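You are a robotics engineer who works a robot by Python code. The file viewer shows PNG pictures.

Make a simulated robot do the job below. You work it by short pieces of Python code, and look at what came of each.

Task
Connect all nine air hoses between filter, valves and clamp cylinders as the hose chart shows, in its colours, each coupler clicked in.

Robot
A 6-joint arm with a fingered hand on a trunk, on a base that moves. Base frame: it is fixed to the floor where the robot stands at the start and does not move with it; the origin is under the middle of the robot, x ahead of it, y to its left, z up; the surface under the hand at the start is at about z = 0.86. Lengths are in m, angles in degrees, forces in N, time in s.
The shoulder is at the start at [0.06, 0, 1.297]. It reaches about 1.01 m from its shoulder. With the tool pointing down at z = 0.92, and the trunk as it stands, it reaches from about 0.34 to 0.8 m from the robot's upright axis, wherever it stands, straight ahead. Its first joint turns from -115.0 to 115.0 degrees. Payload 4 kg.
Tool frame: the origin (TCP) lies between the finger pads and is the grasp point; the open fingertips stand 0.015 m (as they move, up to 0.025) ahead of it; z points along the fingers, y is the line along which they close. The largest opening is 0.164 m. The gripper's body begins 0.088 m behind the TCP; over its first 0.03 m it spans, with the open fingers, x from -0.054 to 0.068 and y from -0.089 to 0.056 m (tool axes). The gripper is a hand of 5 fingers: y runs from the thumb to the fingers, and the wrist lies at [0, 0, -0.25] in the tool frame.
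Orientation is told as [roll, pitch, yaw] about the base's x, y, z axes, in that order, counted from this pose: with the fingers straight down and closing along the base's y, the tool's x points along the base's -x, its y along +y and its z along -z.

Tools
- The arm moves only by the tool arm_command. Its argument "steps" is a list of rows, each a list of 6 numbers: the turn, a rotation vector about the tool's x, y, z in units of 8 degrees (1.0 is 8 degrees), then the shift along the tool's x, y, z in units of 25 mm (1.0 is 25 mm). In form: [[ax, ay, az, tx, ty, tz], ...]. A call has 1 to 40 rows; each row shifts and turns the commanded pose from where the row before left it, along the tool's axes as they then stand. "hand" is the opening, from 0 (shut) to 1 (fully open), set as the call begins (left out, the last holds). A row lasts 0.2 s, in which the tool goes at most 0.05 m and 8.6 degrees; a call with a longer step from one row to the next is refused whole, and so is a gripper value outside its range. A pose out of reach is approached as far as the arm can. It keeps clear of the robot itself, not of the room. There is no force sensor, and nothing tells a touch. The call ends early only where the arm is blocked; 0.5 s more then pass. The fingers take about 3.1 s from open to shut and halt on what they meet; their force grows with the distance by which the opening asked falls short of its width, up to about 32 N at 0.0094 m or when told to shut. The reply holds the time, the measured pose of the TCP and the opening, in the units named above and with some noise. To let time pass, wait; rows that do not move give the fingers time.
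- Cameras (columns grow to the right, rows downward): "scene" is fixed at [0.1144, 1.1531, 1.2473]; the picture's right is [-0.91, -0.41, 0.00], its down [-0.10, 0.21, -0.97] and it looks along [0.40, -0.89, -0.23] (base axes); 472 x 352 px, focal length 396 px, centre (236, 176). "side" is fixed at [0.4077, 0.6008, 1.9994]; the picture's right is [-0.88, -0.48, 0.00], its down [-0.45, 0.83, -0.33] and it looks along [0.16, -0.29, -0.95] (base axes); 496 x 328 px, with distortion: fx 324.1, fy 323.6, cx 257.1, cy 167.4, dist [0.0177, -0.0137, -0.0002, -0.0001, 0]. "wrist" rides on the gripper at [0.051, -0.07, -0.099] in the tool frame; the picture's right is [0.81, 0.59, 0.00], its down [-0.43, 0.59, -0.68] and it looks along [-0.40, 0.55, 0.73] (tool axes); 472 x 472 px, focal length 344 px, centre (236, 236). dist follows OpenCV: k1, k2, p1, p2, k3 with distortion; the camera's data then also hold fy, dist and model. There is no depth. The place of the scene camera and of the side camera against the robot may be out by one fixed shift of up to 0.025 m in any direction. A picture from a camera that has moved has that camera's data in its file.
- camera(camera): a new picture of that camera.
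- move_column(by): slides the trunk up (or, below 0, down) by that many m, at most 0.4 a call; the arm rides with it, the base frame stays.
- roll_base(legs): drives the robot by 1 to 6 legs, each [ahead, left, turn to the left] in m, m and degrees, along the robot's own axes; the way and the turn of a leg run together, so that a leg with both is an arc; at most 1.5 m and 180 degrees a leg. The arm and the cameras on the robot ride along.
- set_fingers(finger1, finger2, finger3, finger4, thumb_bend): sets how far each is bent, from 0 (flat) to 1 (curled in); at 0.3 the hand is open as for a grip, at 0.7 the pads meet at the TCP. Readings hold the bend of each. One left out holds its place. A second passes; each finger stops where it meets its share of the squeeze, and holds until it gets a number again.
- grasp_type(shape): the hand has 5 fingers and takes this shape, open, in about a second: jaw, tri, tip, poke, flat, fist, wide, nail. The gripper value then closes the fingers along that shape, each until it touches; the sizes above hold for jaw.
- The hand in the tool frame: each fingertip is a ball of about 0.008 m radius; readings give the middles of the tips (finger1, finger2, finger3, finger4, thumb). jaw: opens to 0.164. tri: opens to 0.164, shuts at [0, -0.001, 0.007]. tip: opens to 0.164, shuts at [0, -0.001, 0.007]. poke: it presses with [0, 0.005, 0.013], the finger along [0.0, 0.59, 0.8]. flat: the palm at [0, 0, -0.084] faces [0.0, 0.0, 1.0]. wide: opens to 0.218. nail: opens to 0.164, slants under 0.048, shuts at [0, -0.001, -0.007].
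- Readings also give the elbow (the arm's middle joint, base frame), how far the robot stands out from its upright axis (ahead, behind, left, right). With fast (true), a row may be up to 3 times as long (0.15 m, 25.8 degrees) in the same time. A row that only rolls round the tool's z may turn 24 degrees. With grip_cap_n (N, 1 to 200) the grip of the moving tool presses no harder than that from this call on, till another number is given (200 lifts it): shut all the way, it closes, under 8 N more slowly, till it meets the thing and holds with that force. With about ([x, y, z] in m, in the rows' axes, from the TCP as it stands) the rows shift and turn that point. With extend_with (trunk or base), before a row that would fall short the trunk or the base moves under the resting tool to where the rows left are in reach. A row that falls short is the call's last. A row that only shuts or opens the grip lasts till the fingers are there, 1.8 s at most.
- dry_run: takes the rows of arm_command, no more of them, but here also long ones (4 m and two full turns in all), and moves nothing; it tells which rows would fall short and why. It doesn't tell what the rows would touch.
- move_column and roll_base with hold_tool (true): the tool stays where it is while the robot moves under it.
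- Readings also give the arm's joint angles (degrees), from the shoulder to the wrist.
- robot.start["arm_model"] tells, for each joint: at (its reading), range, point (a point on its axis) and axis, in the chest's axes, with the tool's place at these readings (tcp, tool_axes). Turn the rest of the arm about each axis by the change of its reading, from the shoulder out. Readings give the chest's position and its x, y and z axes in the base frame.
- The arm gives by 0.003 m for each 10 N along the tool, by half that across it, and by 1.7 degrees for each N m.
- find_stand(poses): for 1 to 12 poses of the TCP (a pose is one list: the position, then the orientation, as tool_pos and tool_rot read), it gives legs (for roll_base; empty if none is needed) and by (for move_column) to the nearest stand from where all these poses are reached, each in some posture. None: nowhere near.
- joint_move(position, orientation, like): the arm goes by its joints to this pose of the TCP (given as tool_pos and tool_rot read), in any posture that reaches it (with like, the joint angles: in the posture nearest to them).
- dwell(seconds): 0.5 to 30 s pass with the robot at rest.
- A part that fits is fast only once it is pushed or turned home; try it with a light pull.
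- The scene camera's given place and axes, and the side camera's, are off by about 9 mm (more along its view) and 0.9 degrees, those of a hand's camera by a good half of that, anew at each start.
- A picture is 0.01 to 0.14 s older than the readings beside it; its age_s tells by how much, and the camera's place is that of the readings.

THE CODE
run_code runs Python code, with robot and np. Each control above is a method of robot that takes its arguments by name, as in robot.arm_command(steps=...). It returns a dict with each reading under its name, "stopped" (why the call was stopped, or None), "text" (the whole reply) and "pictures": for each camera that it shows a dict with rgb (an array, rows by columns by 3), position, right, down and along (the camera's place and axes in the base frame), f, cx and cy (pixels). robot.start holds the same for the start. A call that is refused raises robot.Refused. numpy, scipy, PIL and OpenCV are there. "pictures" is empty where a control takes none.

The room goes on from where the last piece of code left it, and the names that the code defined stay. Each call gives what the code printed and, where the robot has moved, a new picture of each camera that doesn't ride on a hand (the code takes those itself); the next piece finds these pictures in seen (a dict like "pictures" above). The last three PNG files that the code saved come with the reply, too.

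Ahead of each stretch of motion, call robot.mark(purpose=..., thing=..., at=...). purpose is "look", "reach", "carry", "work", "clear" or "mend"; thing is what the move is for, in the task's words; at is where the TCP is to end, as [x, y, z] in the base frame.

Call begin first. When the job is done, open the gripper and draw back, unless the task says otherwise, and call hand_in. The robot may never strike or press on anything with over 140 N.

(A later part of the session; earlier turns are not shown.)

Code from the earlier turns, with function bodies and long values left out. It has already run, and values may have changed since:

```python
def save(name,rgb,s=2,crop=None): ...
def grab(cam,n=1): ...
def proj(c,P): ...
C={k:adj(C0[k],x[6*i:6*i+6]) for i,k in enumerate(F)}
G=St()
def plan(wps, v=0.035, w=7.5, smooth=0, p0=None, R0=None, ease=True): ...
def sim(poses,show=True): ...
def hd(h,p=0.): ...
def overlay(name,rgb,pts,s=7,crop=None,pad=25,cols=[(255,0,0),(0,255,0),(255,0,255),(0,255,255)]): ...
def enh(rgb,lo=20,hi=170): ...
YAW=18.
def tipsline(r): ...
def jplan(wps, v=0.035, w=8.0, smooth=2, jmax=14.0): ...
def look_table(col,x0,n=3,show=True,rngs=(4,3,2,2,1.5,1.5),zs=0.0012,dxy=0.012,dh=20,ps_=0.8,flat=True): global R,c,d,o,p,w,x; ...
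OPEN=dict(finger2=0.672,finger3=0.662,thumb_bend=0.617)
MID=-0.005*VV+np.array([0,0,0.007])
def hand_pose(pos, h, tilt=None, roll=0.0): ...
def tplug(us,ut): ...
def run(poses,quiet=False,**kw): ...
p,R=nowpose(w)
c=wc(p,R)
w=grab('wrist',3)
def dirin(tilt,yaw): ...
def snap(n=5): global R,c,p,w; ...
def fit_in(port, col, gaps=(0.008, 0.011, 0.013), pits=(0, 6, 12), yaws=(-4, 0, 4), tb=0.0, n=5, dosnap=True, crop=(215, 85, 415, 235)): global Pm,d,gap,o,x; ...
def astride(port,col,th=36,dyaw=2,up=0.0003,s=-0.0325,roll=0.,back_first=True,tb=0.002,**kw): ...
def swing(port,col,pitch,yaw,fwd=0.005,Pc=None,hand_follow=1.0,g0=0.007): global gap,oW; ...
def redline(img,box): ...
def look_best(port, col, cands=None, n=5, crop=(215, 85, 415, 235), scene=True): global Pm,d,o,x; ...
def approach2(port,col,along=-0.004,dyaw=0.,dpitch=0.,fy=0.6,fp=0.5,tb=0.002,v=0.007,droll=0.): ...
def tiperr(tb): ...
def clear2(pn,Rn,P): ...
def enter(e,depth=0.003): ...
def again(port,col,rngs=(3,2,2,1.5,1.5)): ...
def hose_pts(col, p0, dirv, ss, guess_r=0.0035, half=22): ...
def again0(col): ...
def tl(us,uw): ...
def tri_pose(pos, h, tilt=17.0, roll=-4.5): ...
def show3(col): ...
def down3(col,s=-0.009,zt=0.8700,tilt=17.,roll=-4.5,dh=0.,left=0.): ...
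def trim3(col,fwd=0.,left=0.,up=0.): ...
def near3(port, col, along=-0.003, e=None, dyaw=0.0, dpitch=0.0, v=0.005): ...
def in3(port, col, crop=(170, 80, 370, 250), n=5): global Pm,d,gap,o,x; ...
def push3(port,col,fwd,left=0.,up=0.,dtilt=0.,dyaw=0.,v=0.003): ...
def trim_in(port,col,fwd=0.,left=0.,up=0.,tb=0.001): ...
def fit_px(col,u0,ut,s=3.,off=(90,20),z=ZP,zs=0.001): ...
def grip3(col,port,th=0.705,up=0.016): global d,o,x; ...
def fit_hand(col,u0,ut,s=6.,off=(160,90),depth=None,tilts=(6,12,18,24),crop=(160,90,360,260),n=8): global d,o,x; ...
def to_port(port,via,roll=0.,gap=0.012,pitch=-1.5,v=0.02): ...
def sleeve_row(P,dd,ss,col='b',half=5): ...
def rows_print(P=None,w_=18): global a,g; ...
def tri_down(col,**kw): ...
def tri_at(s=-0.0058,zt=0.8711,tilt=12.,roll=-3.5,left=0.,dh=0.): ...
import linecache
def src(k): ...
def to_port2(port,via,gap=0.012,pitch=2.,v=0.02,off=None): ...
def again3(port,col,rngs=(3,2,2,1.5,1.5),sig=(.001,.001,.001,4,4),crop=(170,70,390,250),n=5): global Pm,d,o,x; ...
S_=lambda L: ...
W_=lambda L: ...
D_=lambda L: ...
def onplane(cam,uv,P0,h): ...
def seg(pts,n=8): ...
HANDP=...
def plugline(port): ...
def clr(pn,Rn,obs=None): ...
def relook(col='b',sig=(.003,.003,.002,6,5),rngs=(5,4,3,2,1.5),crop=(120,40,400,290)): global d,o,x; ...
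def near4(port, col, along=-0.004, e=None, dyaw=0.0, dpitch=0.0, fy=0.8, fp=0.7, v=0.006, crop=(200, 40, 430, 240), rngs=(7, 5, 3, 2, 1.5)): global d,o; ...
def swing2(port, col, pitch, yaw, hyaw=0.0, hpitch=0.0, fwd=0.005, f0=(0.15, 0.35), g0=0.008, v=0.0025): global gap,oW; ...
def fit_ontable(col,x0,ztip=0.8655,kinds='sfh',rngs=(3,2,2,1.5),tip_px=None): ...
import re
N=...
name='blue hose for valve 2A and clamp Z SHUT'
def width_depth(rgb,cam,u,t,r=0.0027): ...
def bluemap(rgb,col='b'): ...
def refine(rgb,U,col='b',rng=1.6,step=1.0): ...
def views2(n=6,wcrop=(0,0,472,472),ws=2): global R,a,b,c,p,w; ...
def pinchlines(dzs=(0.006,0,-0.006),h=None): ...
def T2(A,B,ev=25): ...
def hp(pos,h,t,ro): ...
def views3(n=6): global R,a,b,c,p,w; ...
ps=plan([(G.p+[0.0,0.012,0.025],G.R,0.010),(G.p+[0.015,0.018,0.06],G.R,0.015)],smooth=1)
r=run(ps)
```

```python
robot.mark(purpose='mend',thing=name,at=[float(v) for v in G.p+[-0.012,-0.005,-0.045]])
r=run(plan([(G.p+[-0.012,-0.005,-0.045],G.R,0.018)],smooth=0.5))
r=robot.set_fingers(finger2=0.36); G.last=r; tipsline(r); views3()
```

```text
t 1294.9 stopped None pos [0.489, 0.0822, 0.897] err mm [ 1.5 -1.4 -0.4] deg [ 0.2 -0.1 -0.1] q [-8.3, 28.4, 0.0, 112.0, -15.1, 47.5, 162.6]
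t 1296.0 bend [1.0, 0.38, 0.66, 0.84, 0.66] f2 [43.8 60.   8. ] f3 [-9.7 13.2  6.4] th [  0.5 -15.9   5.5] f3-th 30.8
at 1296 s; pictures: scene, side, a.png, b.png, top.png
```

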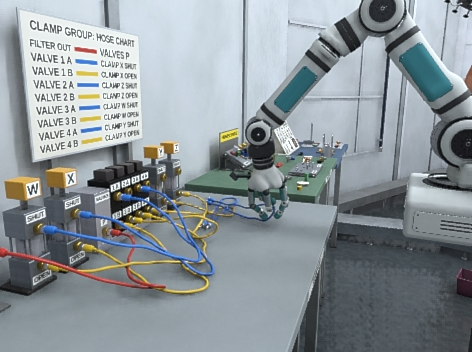

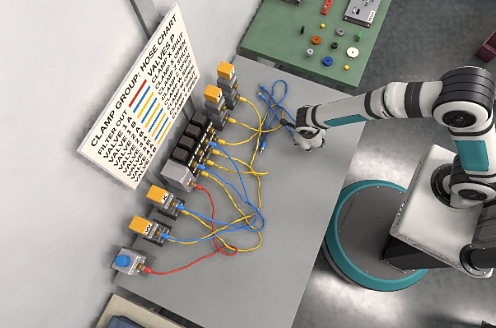

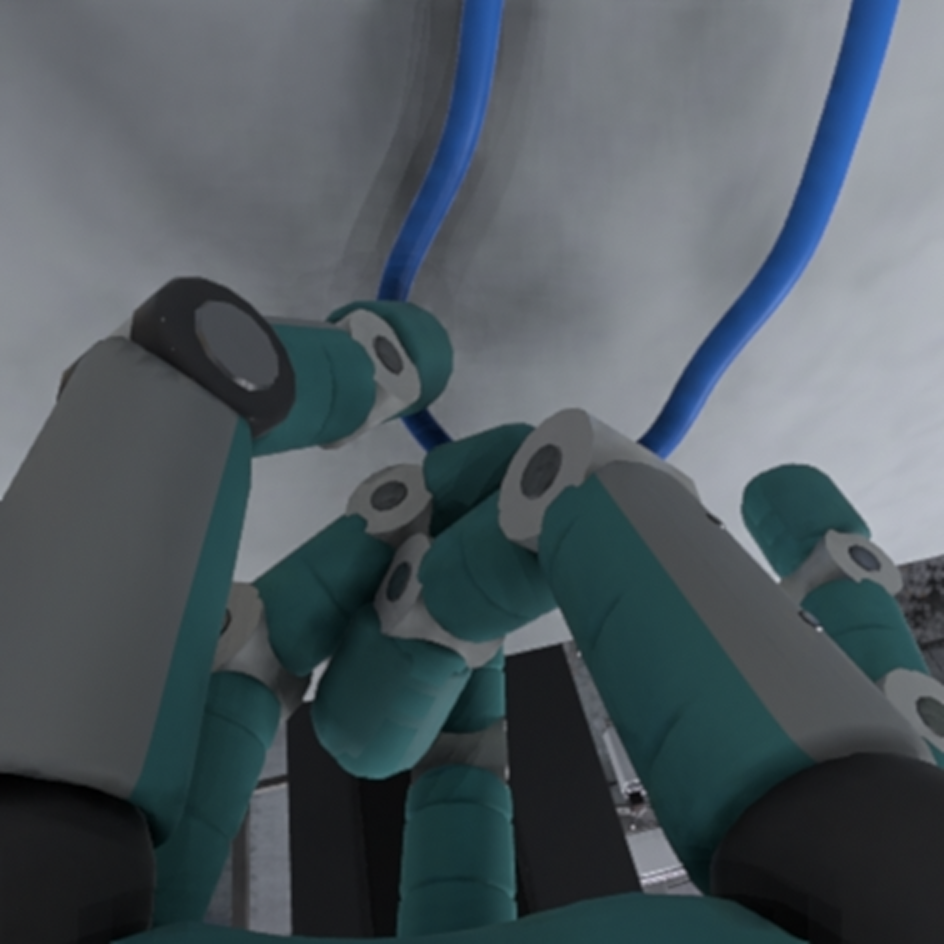

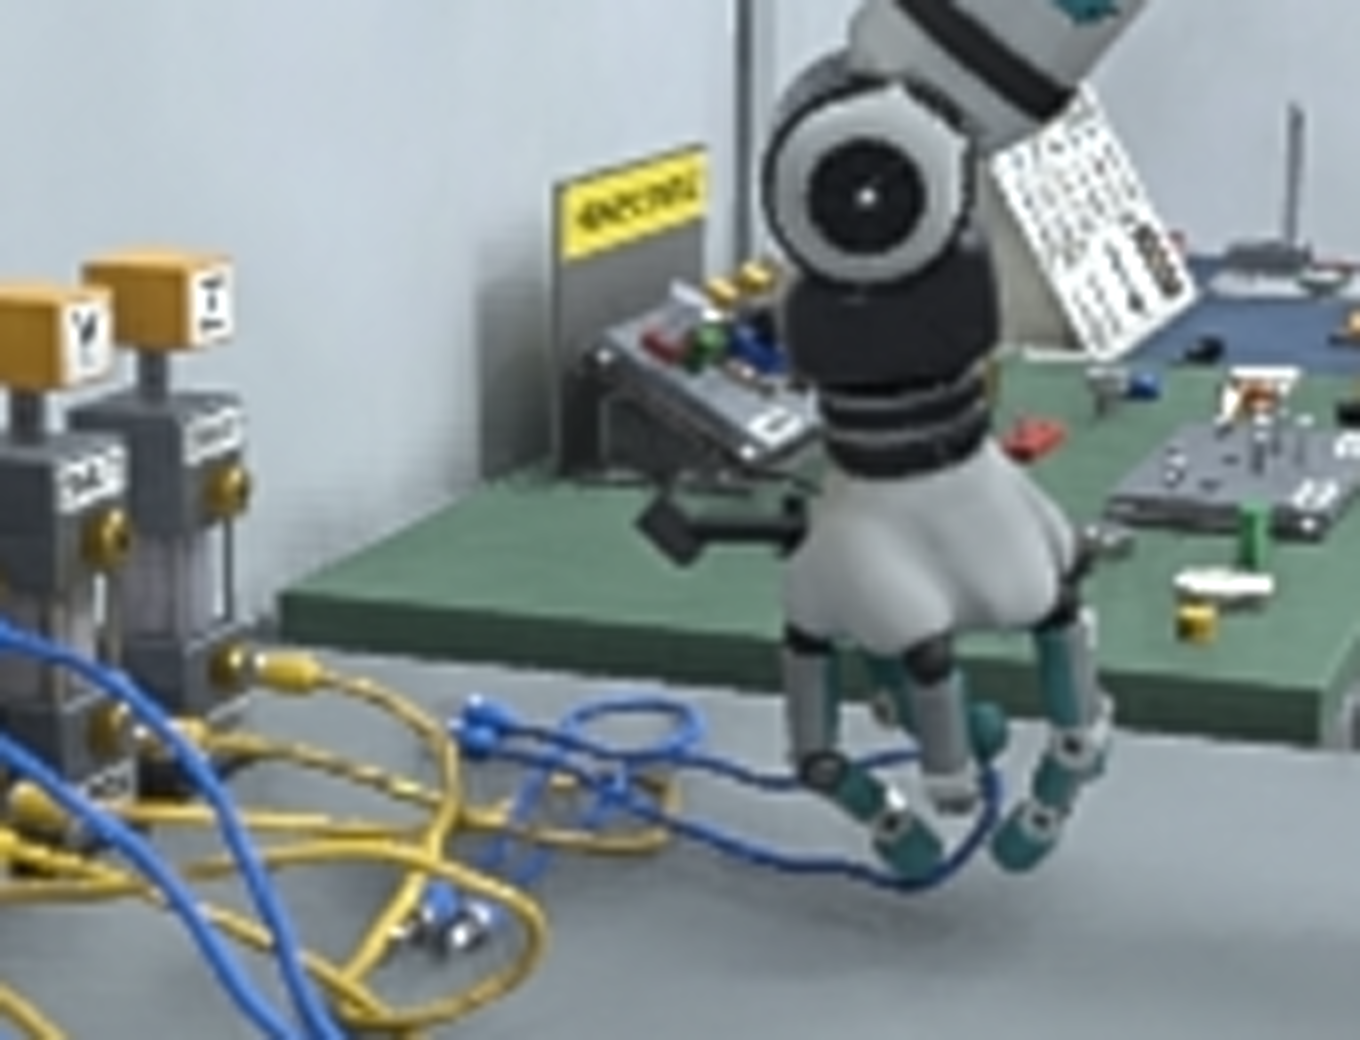

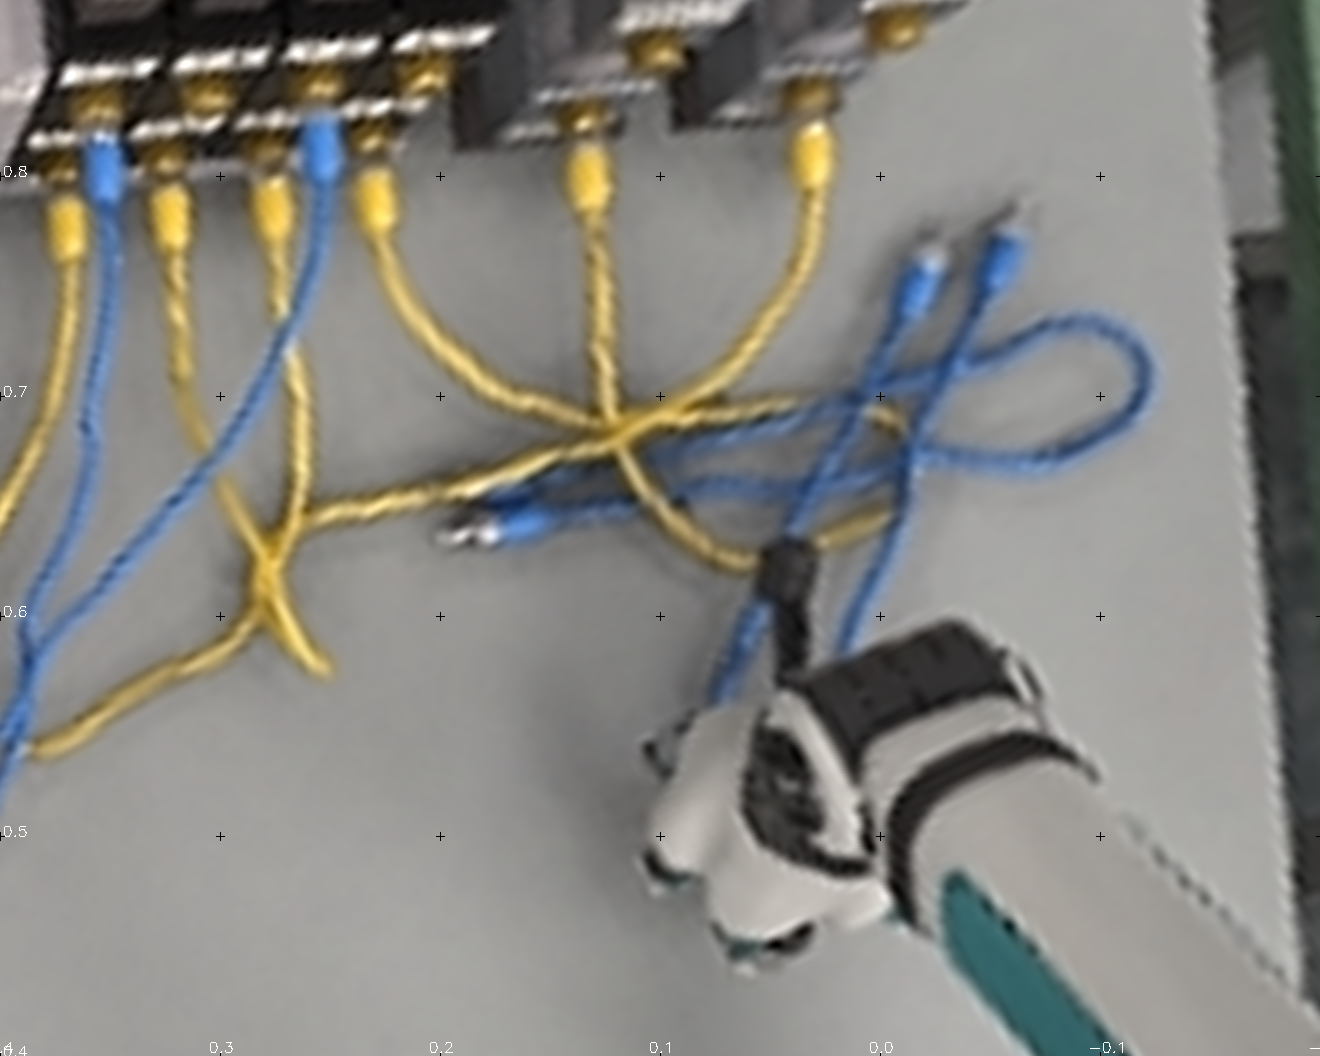

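```python
snap(5); a=grab('scene',16)
Hs={k:v[0]@R.T+p for k,v in HANDP.items()}
im=overlay('b.png',enh(a['rgb'],5,170),[proj(C['scene'],Hs[k]) for k in ('f1','f4','th','f3')],s=28,crop=(245,190,292,228))
overlay('a.png',enh(w['rgb'],5,150),[proj(c,Hs[k]) for k in ('f1','f4','th','f3')],s=4,crop=(130,130,400,400))
fw=np.array([np.cos(np.radians(YAW)),np.sin(np.radians(YAW)),0]); lf_=np.array([fw[1],-fw[0],0])
for k in ('f1','f4','th','f3'): print(k,((HANDP[k][0][::3]-MID)@np.array([fw,lf_,[0,0,-1]]).T*1e3).round(0).tolist())
print(np.array(G.last['fingertips']))
```

```text
b.png crop (245, 190, 292, 228) s 28
a.png crop (130, 130, 400, 400) s 4
f1 [[12.0, 6.0, 42.0], [23.0, 15.0, 44.0], [35.0, 23.0, 46.0], [39.0, 26.0, 54.0], [39.0, 26.0, 74.0], [39.0, 26.0, 95.0]]
f4 [[15.0, 1.0, 22.0], [3.0, 0.0, 25.0], [-9.0, 0.0, 28.0], [-17.0, 0.0, 32.0], [-29.0, 0.0, 39.0], [-41.0, 0.0, 47.0], [-41.0, 0.0, 61.0], [-41.0, 0.0, 81.0]]
th [[-2.0, 15.0, 1.0], [-4.0, 22.0, 7.0], [-6.0, 29.0, 13.0], [-8.0, 33.0, 18.0], [-10.0, 39.0, 28.0], [-12.0, 46.0, 37.0], [-12.0, 45.0, 54.0], [-11.0, 44.0, 79.0]]
f3 [[-2.0, -16.0, 0.0], [-5.0, -24.0, 8.0], [-7.0, -32.0, 15.0], [-9.0, -37.0, 22.0], [-12.0, -45.0, 34.0], [-14.0, -53.0, 46.0], [-13.0, -51.0, 60.0], [-12.0, -47.0, 82.0]]
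[[-0.0206  0.0052 -0.0474]
 [ 0.0438  0.06    0.008 ]
 [-0.0097  0.0132  0.0064]
 [ 0.0115  0.0036 -0.0154]
 [ 0.0005 -0.0159  0.0055]]
at 1296 s; pictures: b.png, a.png
```

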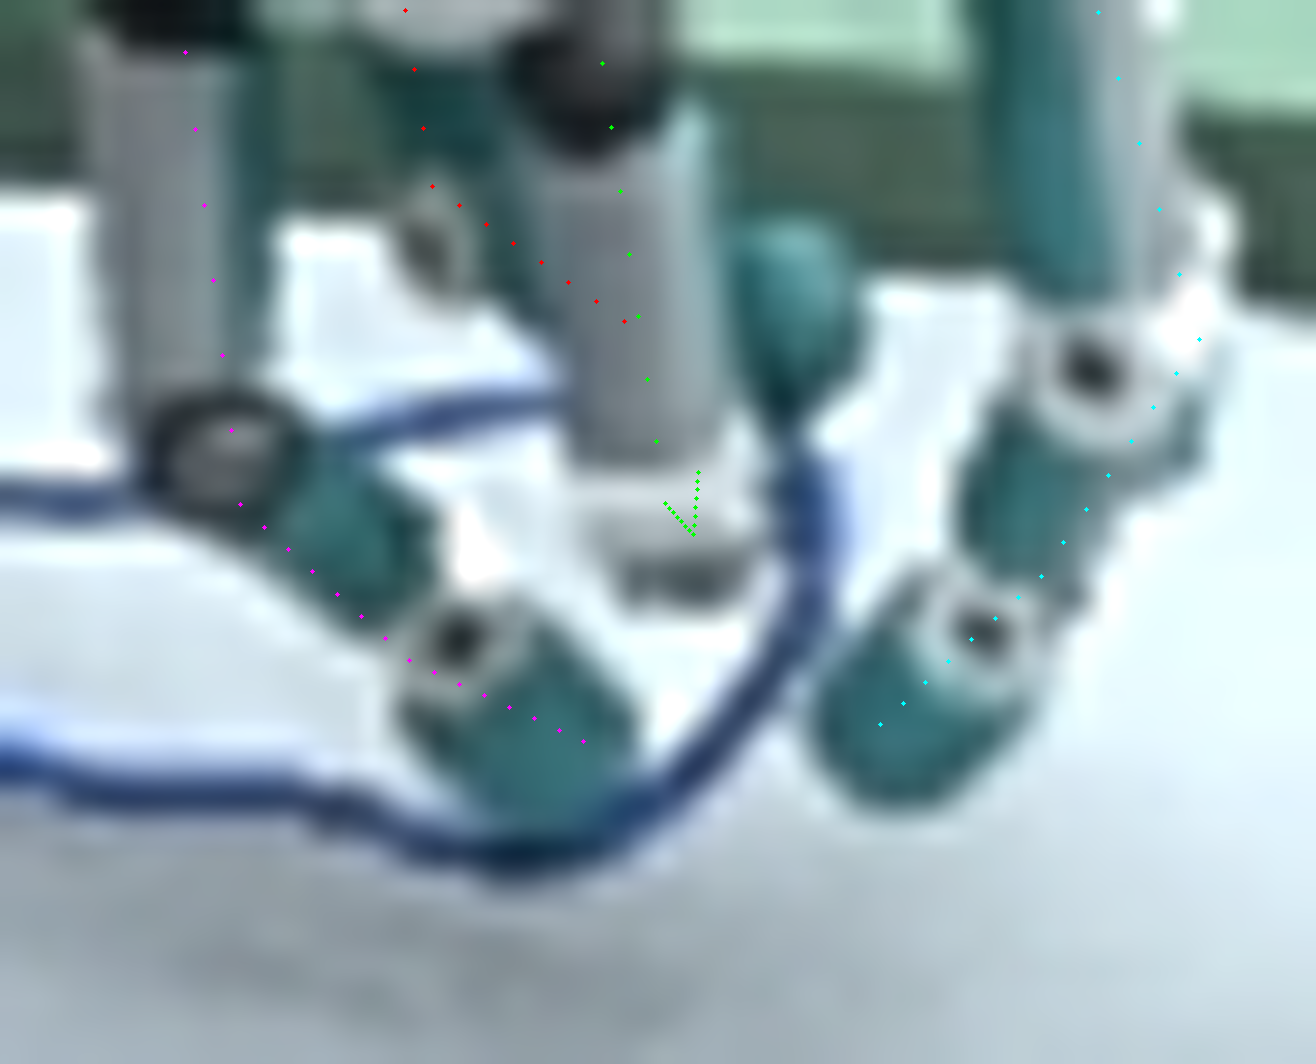

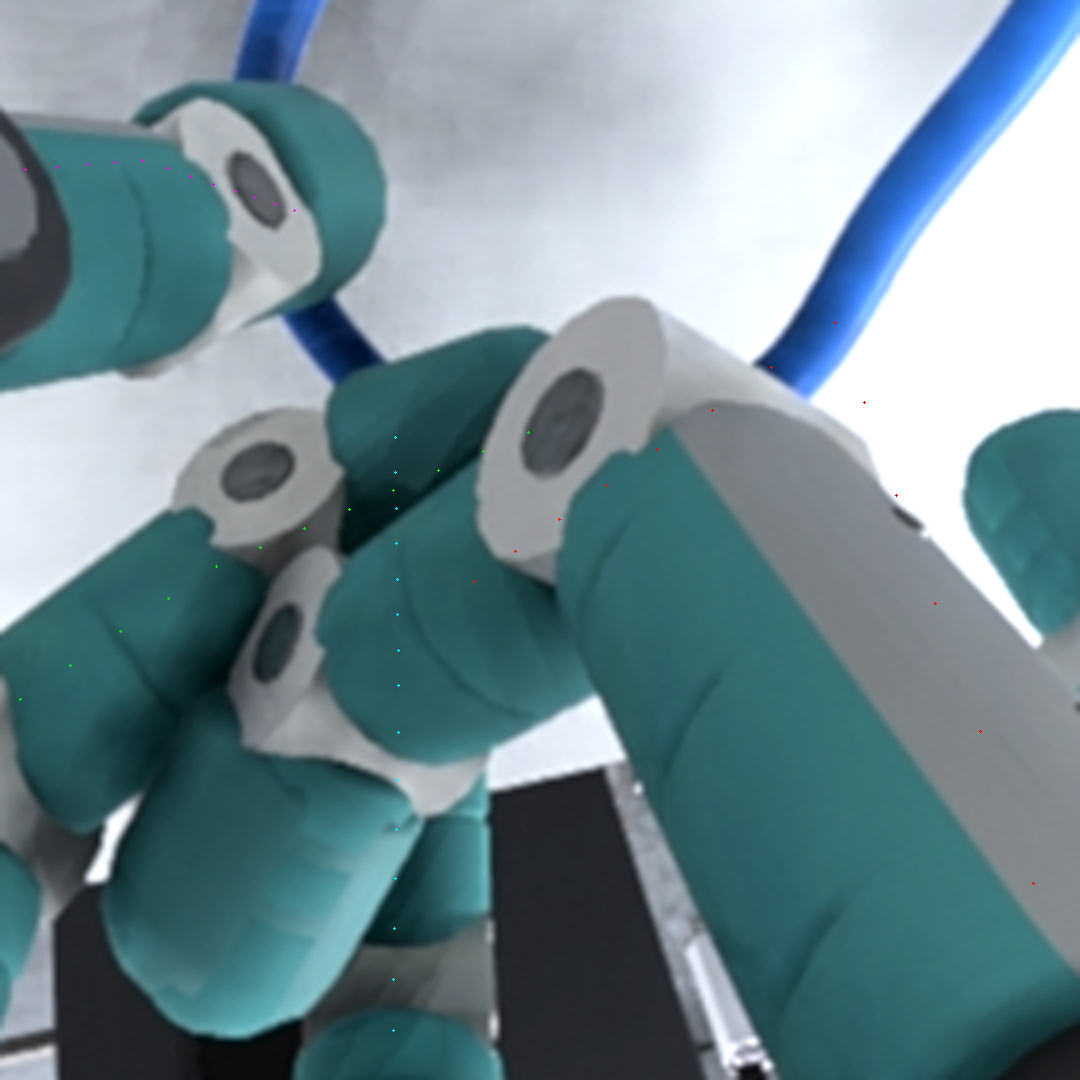

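```python
r=robot.set_fingers(finger3=0.58,thumb_bend=0.58,finger4=0.60); G.last=r; tipsline(r); print(r['fingertips'][3]); views3()
```

```text
t 1297.2 bend [1.0, 0.36, 0.57, 0.63, 0.57] f2 [46.4 63.   7. ] f3 [-20.1  26.7   7.2] th [  0.6 -35.5   6.9] f3-th 65.6
[-0.0232, -0.008, 0.0055]
at 1297 s; pictures: scene, side, a.png, b.png, top.png
```

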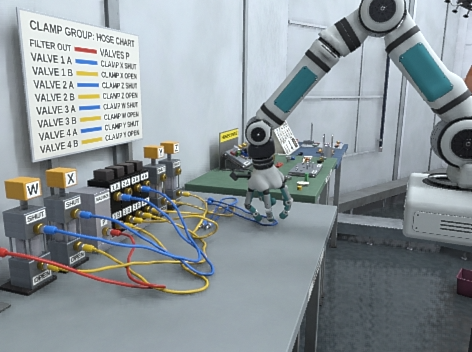

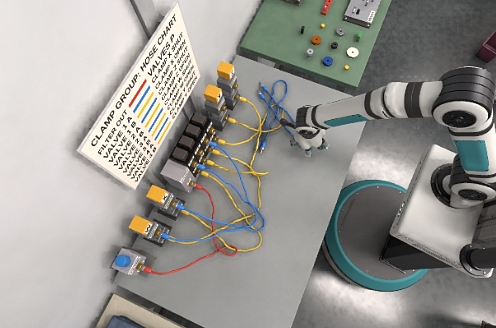

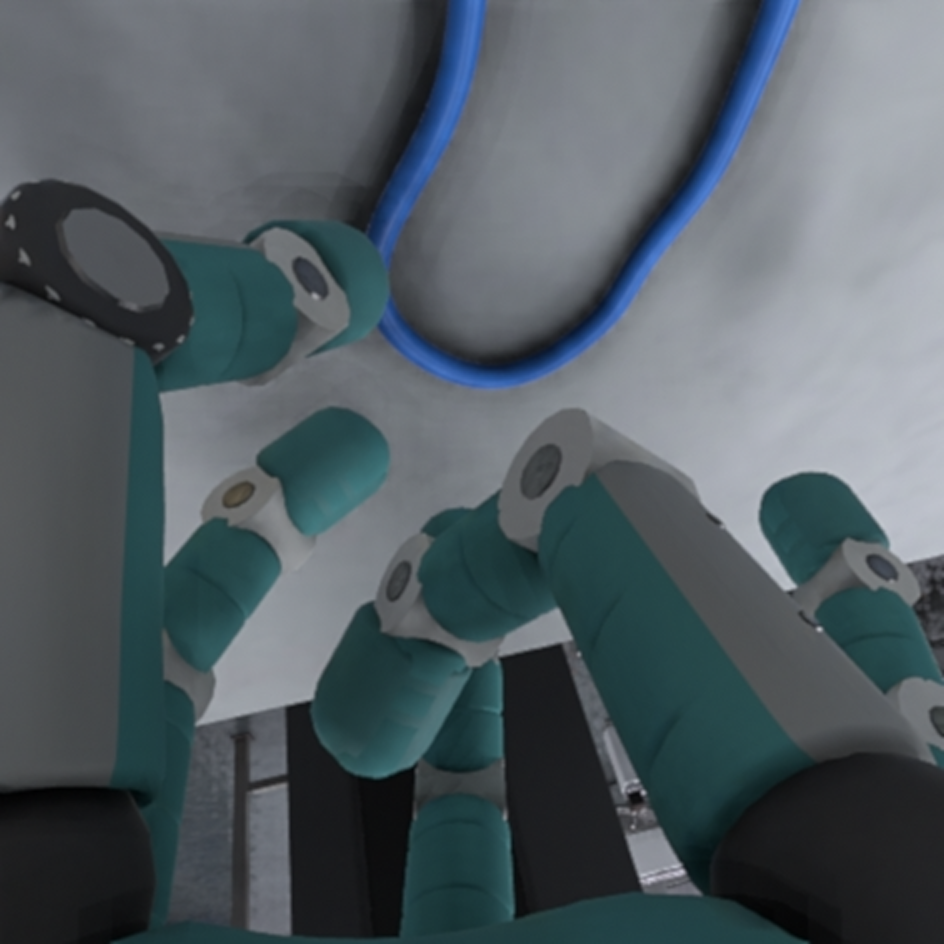

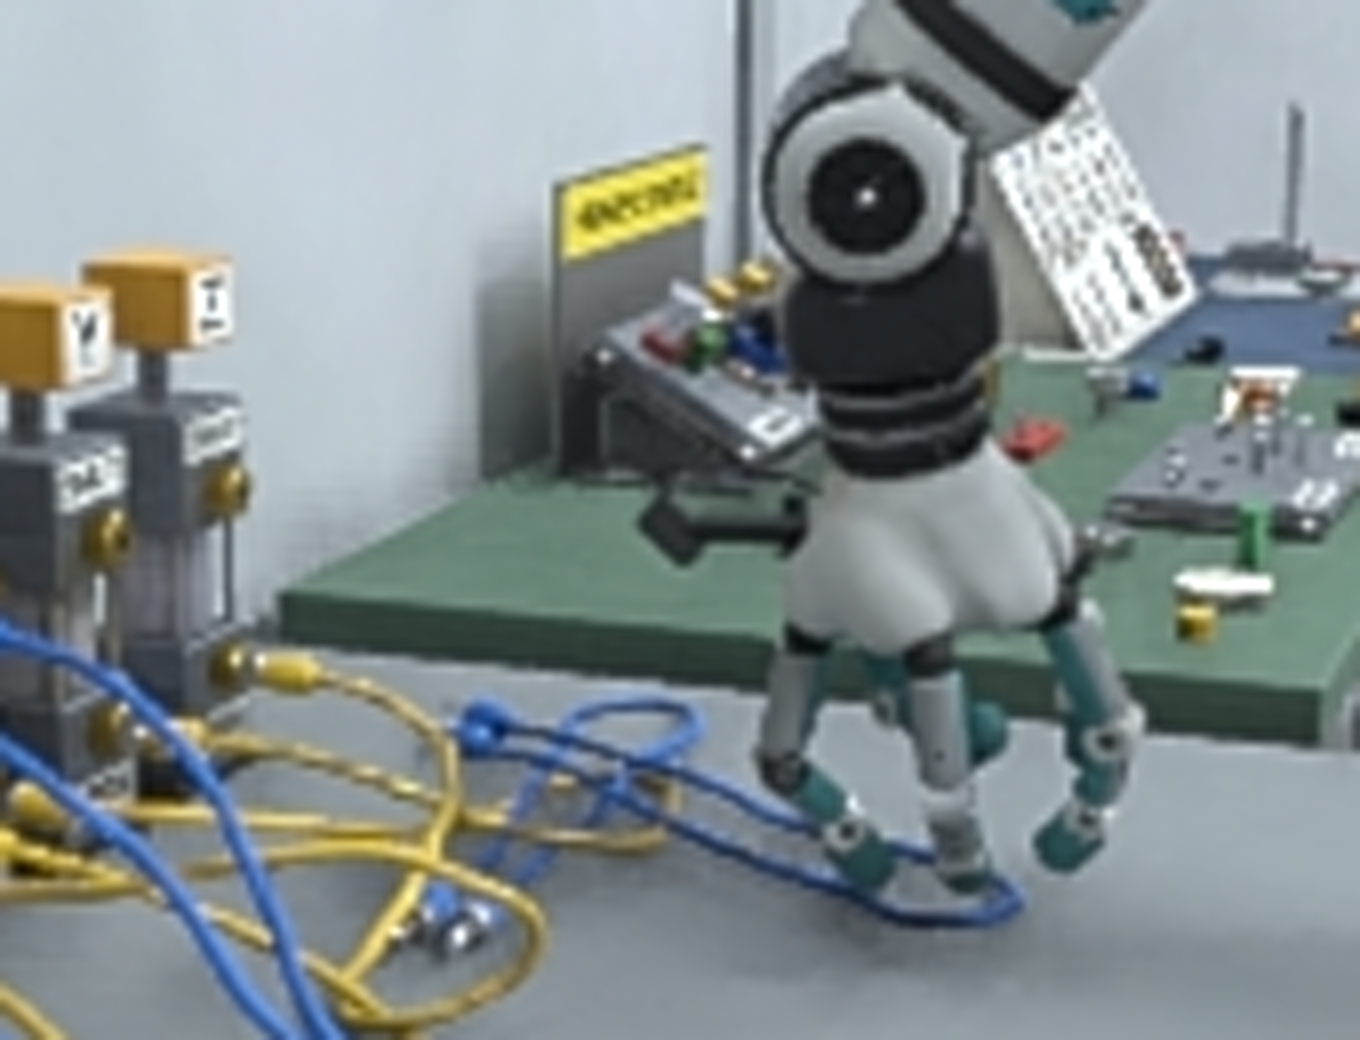

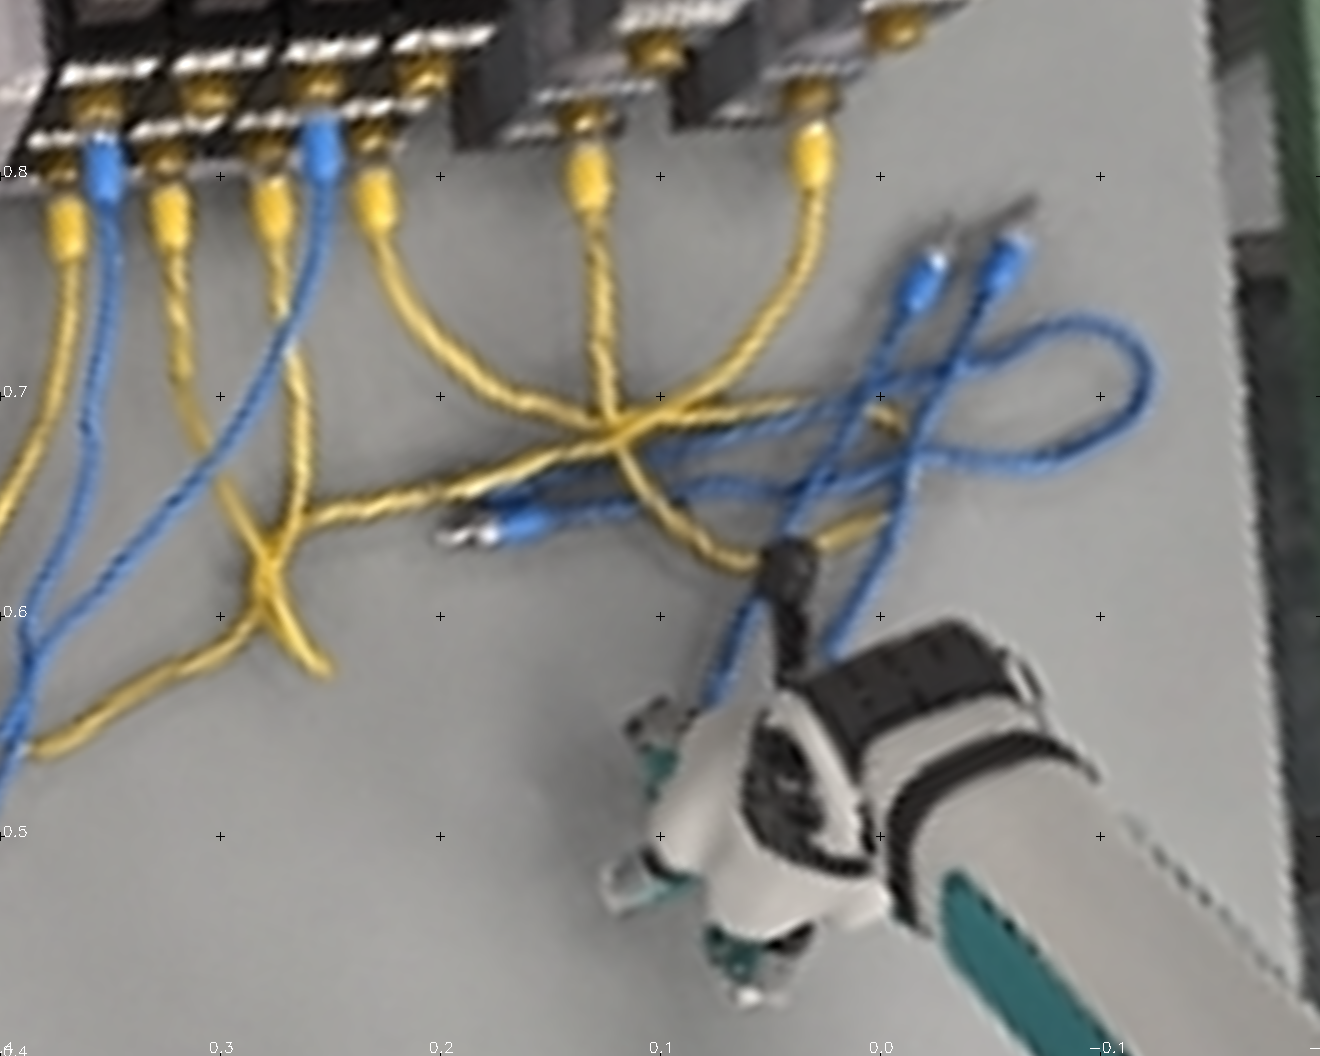

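```python
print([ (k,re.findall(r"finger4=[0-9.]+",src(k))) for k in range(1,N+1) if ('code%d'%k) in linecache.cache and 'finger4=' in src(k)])
name='blue hose coupler for valve 2A'
x=tplug((918,288),(948,222)); x[2]=0.8695; x[4]=-5; print(x.round(4))
Mn=x[:3]-0.031*hd(x[3],x[4])
robot.mark(purpose='reach',thing=name,at=[float(v) for v in hand_pose(Mn,x[3],22,0)[0]])
r=robot.set_fingers(finger4=0.85,finger2=0.55); G.last=r; tipsline(r); print(r['fingertips'][3])
pg,Rg=hand_pose(Mn+[0,0,0.028],x[3],22,-3)
ps=jplan([hp((0.52,0.06,0.94),-60,14,-8),hp((0.67,0.01,0.955),-28,21,-4),(pg+[-0.003,0.001,0.02],Rg),(pg,Rg,0.012,'L')],v=0.035,smooth=1.5)
r=run(ps)
r=robot.set_fingers(finger2=0.60,finger3=OPEN['finger3'],thumb_bend=OPEN['thumb_bend']); G.last=r; tipsline(r); print(r['fingertips'][3])
look_table('b',x,n=5,zs=0.003,ps_=6,flat=False); print(x.round(4)); VW=[(w['rgb'].copy(),dict(c))]; save('b.png',w['rgb'],2)
```

```text
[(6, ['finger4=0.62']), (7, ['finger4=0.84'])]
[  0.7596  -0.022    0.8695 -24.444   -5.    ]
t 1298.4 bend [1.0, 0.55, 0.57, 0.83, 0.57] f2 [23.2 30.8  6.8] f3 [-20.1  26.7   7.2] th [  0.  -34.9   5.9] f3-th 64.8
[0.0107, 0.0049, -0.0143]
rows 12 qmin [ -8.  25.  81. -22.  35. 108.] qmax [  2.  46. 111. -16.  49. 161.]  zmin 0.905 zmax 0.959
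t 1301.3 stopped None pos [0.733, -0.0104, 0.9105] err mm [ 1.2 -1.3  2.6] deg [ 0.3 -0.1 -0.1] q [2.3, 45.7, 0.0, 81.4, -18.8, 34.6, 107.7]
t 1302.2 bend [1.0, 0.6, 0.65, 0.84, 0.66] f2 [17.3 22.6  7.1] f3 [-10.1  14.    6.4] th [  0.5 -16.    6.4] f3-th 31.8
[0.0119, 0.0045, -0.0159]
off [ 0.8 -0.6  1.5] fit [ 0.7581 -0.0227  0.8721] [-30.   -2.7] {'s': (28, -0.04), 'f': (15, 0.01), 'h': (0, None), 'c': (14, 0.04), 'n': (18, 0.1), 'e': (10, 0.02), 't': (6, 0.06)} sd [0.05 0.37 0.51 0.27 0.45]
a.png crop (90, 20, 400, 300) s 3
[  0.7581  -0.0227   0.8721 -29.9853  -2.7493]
at 1302 s; pictures: scene, side, a.png, b.png
```

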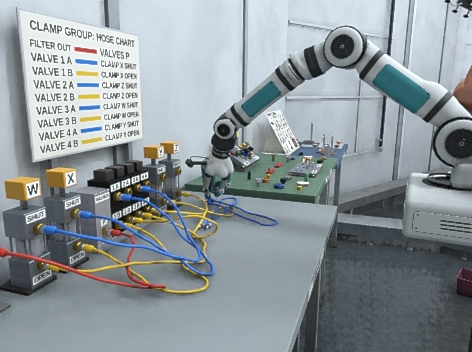

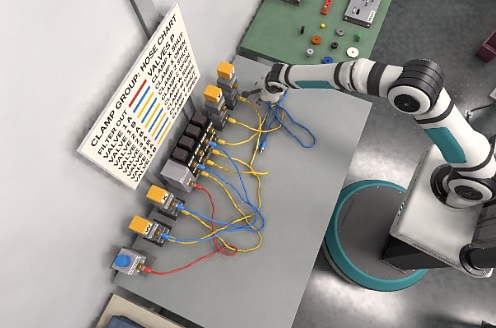

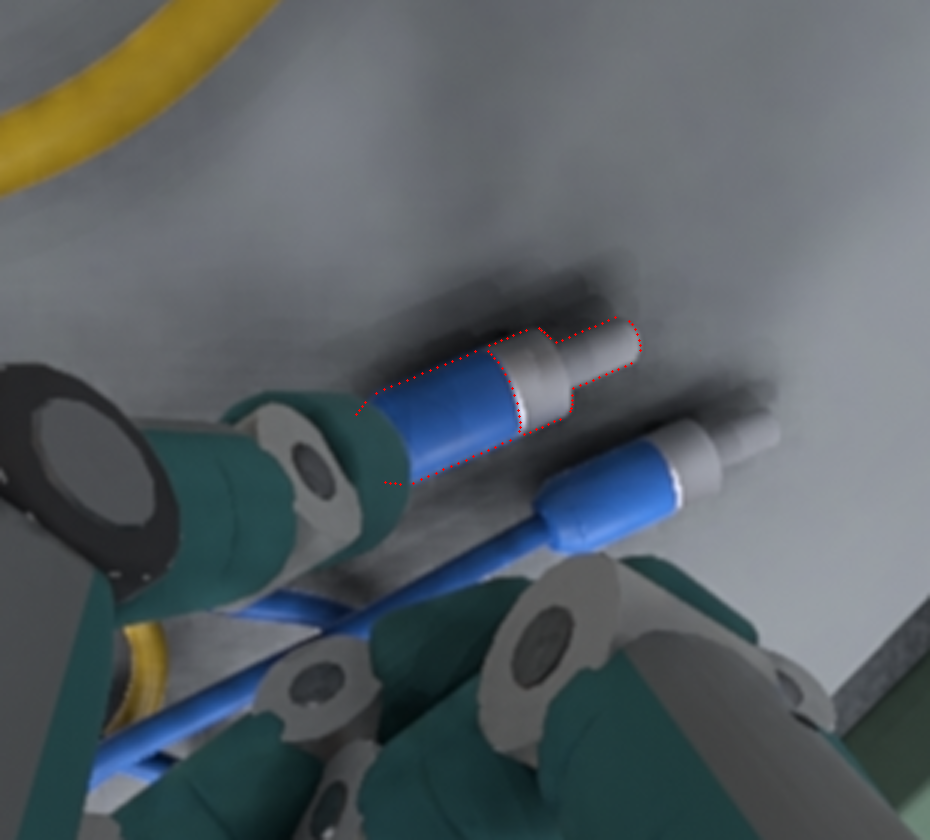

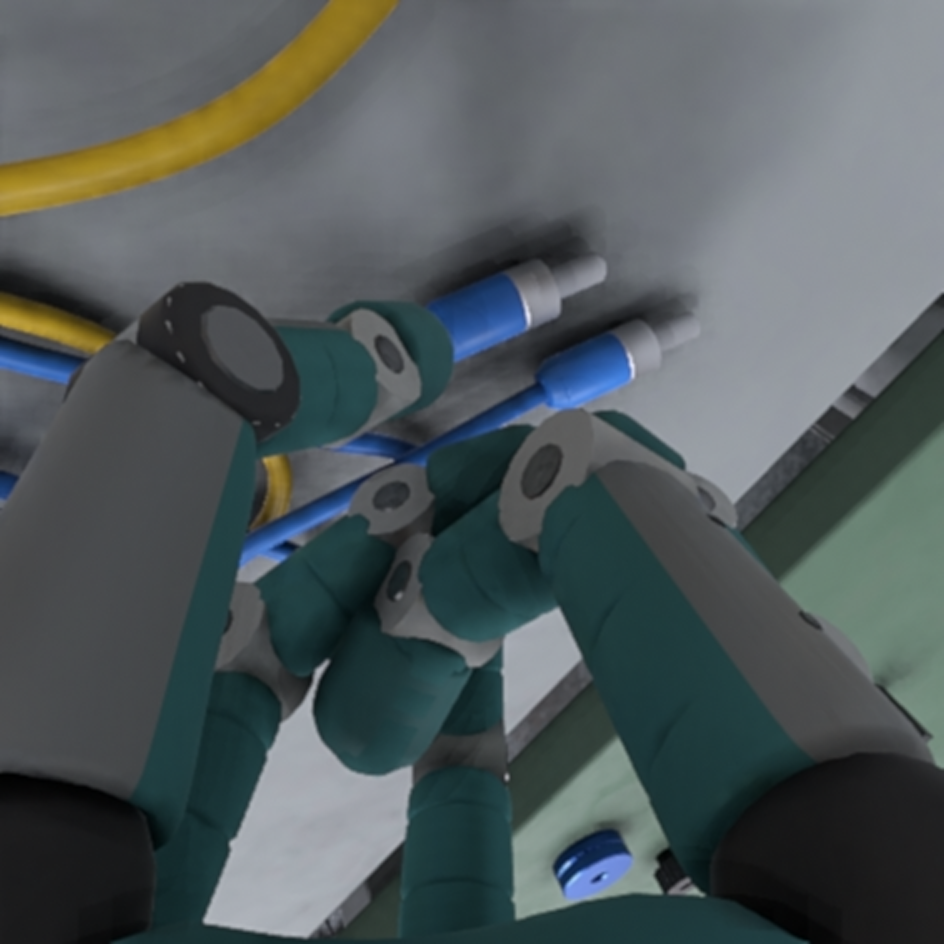

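```python
ks=sorted(int(k[4:]) for k in linecache.cache if k.startswith('code') and k[4:].isdigit()); print(ks[-1])
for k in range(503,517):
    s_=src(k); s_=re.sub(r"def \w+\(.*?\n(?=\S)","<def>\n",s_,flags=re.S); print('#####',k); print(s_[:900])
```

```text
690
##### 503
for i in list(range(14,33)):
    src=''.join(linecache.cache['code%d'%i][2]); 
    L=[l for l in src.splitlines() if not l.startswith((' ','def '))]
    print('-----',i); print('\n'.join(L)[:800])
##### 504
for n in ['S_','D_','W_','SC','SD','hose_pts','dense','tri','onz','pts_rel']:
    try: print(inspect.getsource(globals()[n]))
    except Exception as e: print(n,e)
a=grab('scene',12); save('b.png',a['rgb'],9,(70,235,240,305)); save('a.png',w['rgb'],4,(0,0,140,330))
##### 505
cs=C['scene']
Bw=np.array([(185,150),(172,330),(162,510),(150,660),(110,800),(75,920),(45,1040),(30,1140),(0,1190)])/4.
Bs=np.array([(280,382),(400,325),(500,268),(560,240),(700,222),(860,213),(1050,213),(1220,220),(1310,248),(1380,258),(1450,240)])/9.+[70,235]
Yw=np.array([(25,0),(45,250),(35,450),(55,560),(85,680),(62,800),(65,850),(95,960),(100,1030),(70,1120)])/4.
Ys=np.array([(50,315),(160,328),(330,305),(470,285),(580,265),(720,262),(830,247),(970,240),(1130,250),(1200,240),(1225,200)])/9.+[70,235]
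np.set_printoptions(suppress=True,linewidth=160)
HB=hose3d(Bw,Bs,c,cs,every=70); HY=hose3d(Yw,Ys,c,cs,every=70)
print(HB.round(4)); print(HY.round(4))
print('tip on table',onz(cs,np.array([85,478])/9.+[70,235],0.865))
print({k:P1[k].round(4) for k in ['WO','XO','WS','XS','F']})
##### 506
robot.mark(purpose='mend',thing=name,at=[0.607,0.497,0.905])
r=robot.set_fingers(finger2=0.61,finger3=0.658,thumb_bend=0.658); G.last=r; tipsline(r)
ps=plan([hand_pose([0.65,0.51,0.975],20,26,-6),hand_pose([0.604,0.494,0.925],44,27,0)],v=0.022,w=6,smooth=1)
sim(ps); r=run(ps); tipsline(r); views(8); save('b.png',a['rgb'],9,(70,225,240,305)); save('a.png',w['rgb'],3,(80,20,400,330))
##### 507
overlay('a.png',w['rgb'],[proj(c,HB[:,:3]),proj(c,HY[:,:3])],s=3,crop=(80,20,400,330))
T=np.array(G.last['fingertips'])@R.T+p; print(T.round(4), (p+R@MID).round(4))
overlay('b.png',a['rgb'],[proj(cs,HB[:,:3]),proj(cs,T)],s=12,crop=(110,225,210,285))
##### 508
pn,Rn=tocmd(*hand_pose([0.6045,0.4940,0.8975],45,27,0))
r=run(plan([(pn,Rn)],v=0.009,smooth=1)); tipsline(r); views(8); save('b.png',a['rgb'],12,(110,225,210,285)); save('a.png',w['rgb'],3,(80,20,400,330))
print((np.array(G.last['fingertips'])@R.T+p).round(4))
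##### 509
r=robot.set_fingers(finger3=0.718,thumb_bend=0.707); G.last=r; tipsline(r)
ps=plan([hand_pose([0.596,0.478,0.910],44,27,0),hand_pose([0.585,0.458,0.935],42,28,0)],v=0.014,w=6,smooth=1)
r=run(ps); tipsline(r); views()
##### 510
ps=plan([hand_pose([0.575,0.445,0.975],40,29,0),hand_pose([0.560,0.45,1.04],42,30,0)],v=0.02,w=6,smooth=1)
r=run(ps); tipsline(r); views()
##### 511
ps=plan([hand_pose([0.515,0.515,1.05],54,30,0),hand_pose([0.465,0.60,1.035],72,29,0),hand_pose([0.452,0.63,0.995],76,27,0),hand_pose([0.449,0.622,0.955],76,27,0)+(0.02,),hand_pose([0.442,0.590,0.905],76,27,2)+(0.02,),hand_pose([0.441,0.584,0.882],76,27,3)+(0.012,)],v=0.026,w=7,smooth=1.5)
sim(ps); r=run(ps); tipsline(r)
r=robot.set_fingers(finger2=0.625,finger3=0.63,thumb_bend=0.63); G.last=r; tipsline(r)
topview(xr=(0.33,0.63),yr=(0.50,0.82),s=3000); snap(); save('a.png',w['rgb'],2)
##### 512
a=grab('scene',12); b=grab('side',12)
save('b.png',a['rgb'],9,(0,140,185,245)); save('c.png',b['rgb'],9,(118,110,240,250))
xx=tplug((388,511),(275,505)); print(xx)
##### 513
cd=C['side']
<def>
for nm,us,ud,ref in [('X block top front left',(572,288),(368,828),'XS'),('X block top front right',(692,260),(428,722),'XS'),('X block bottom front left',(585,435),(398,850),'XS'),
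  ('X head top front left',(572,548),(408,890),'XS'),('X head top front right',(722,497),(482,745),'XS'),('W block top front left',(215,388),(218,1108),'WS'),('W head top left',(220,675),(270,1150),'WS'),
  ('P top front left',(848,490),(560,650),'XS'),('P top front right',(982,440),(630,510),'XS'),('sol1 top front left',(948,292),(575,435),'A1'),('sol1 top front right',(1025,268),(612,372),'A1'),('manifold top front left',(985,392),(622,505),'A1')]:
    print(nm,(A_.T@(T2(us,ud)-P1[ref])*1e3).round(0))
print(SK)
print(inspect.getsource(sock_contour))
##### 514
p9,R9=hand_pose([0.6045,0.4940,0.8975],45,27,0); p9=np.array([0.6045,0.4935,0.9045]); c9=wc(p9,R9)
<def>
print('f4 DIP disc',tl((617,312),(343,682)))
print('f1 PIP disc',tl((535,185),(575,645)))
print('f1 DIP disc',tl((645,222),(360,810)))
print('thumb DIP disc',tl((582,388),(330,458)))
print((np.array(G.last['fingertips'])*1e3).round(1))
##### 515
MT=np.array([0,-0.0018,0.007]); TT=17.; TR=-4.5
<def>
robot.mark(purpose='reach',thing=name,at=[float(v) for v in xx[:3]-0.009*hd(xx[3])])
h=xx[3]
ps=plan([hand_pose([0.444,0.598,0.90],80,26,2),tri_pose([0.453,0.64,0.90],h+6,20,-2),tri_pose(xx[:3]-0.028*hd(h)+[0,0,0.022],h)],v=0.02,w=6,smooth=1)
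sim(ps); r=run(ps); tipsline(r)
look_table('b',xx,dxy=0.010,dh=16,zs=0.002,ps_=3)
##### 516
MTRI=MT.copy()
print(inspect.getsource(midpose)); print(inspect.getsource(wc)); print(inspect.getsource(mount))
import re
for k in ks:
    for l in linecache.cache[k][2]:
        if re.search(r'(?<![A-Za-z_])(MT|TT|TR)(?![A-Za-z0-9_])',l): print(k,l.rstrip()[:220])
at 1302 s; pictures: none, as the robot has not moved
```

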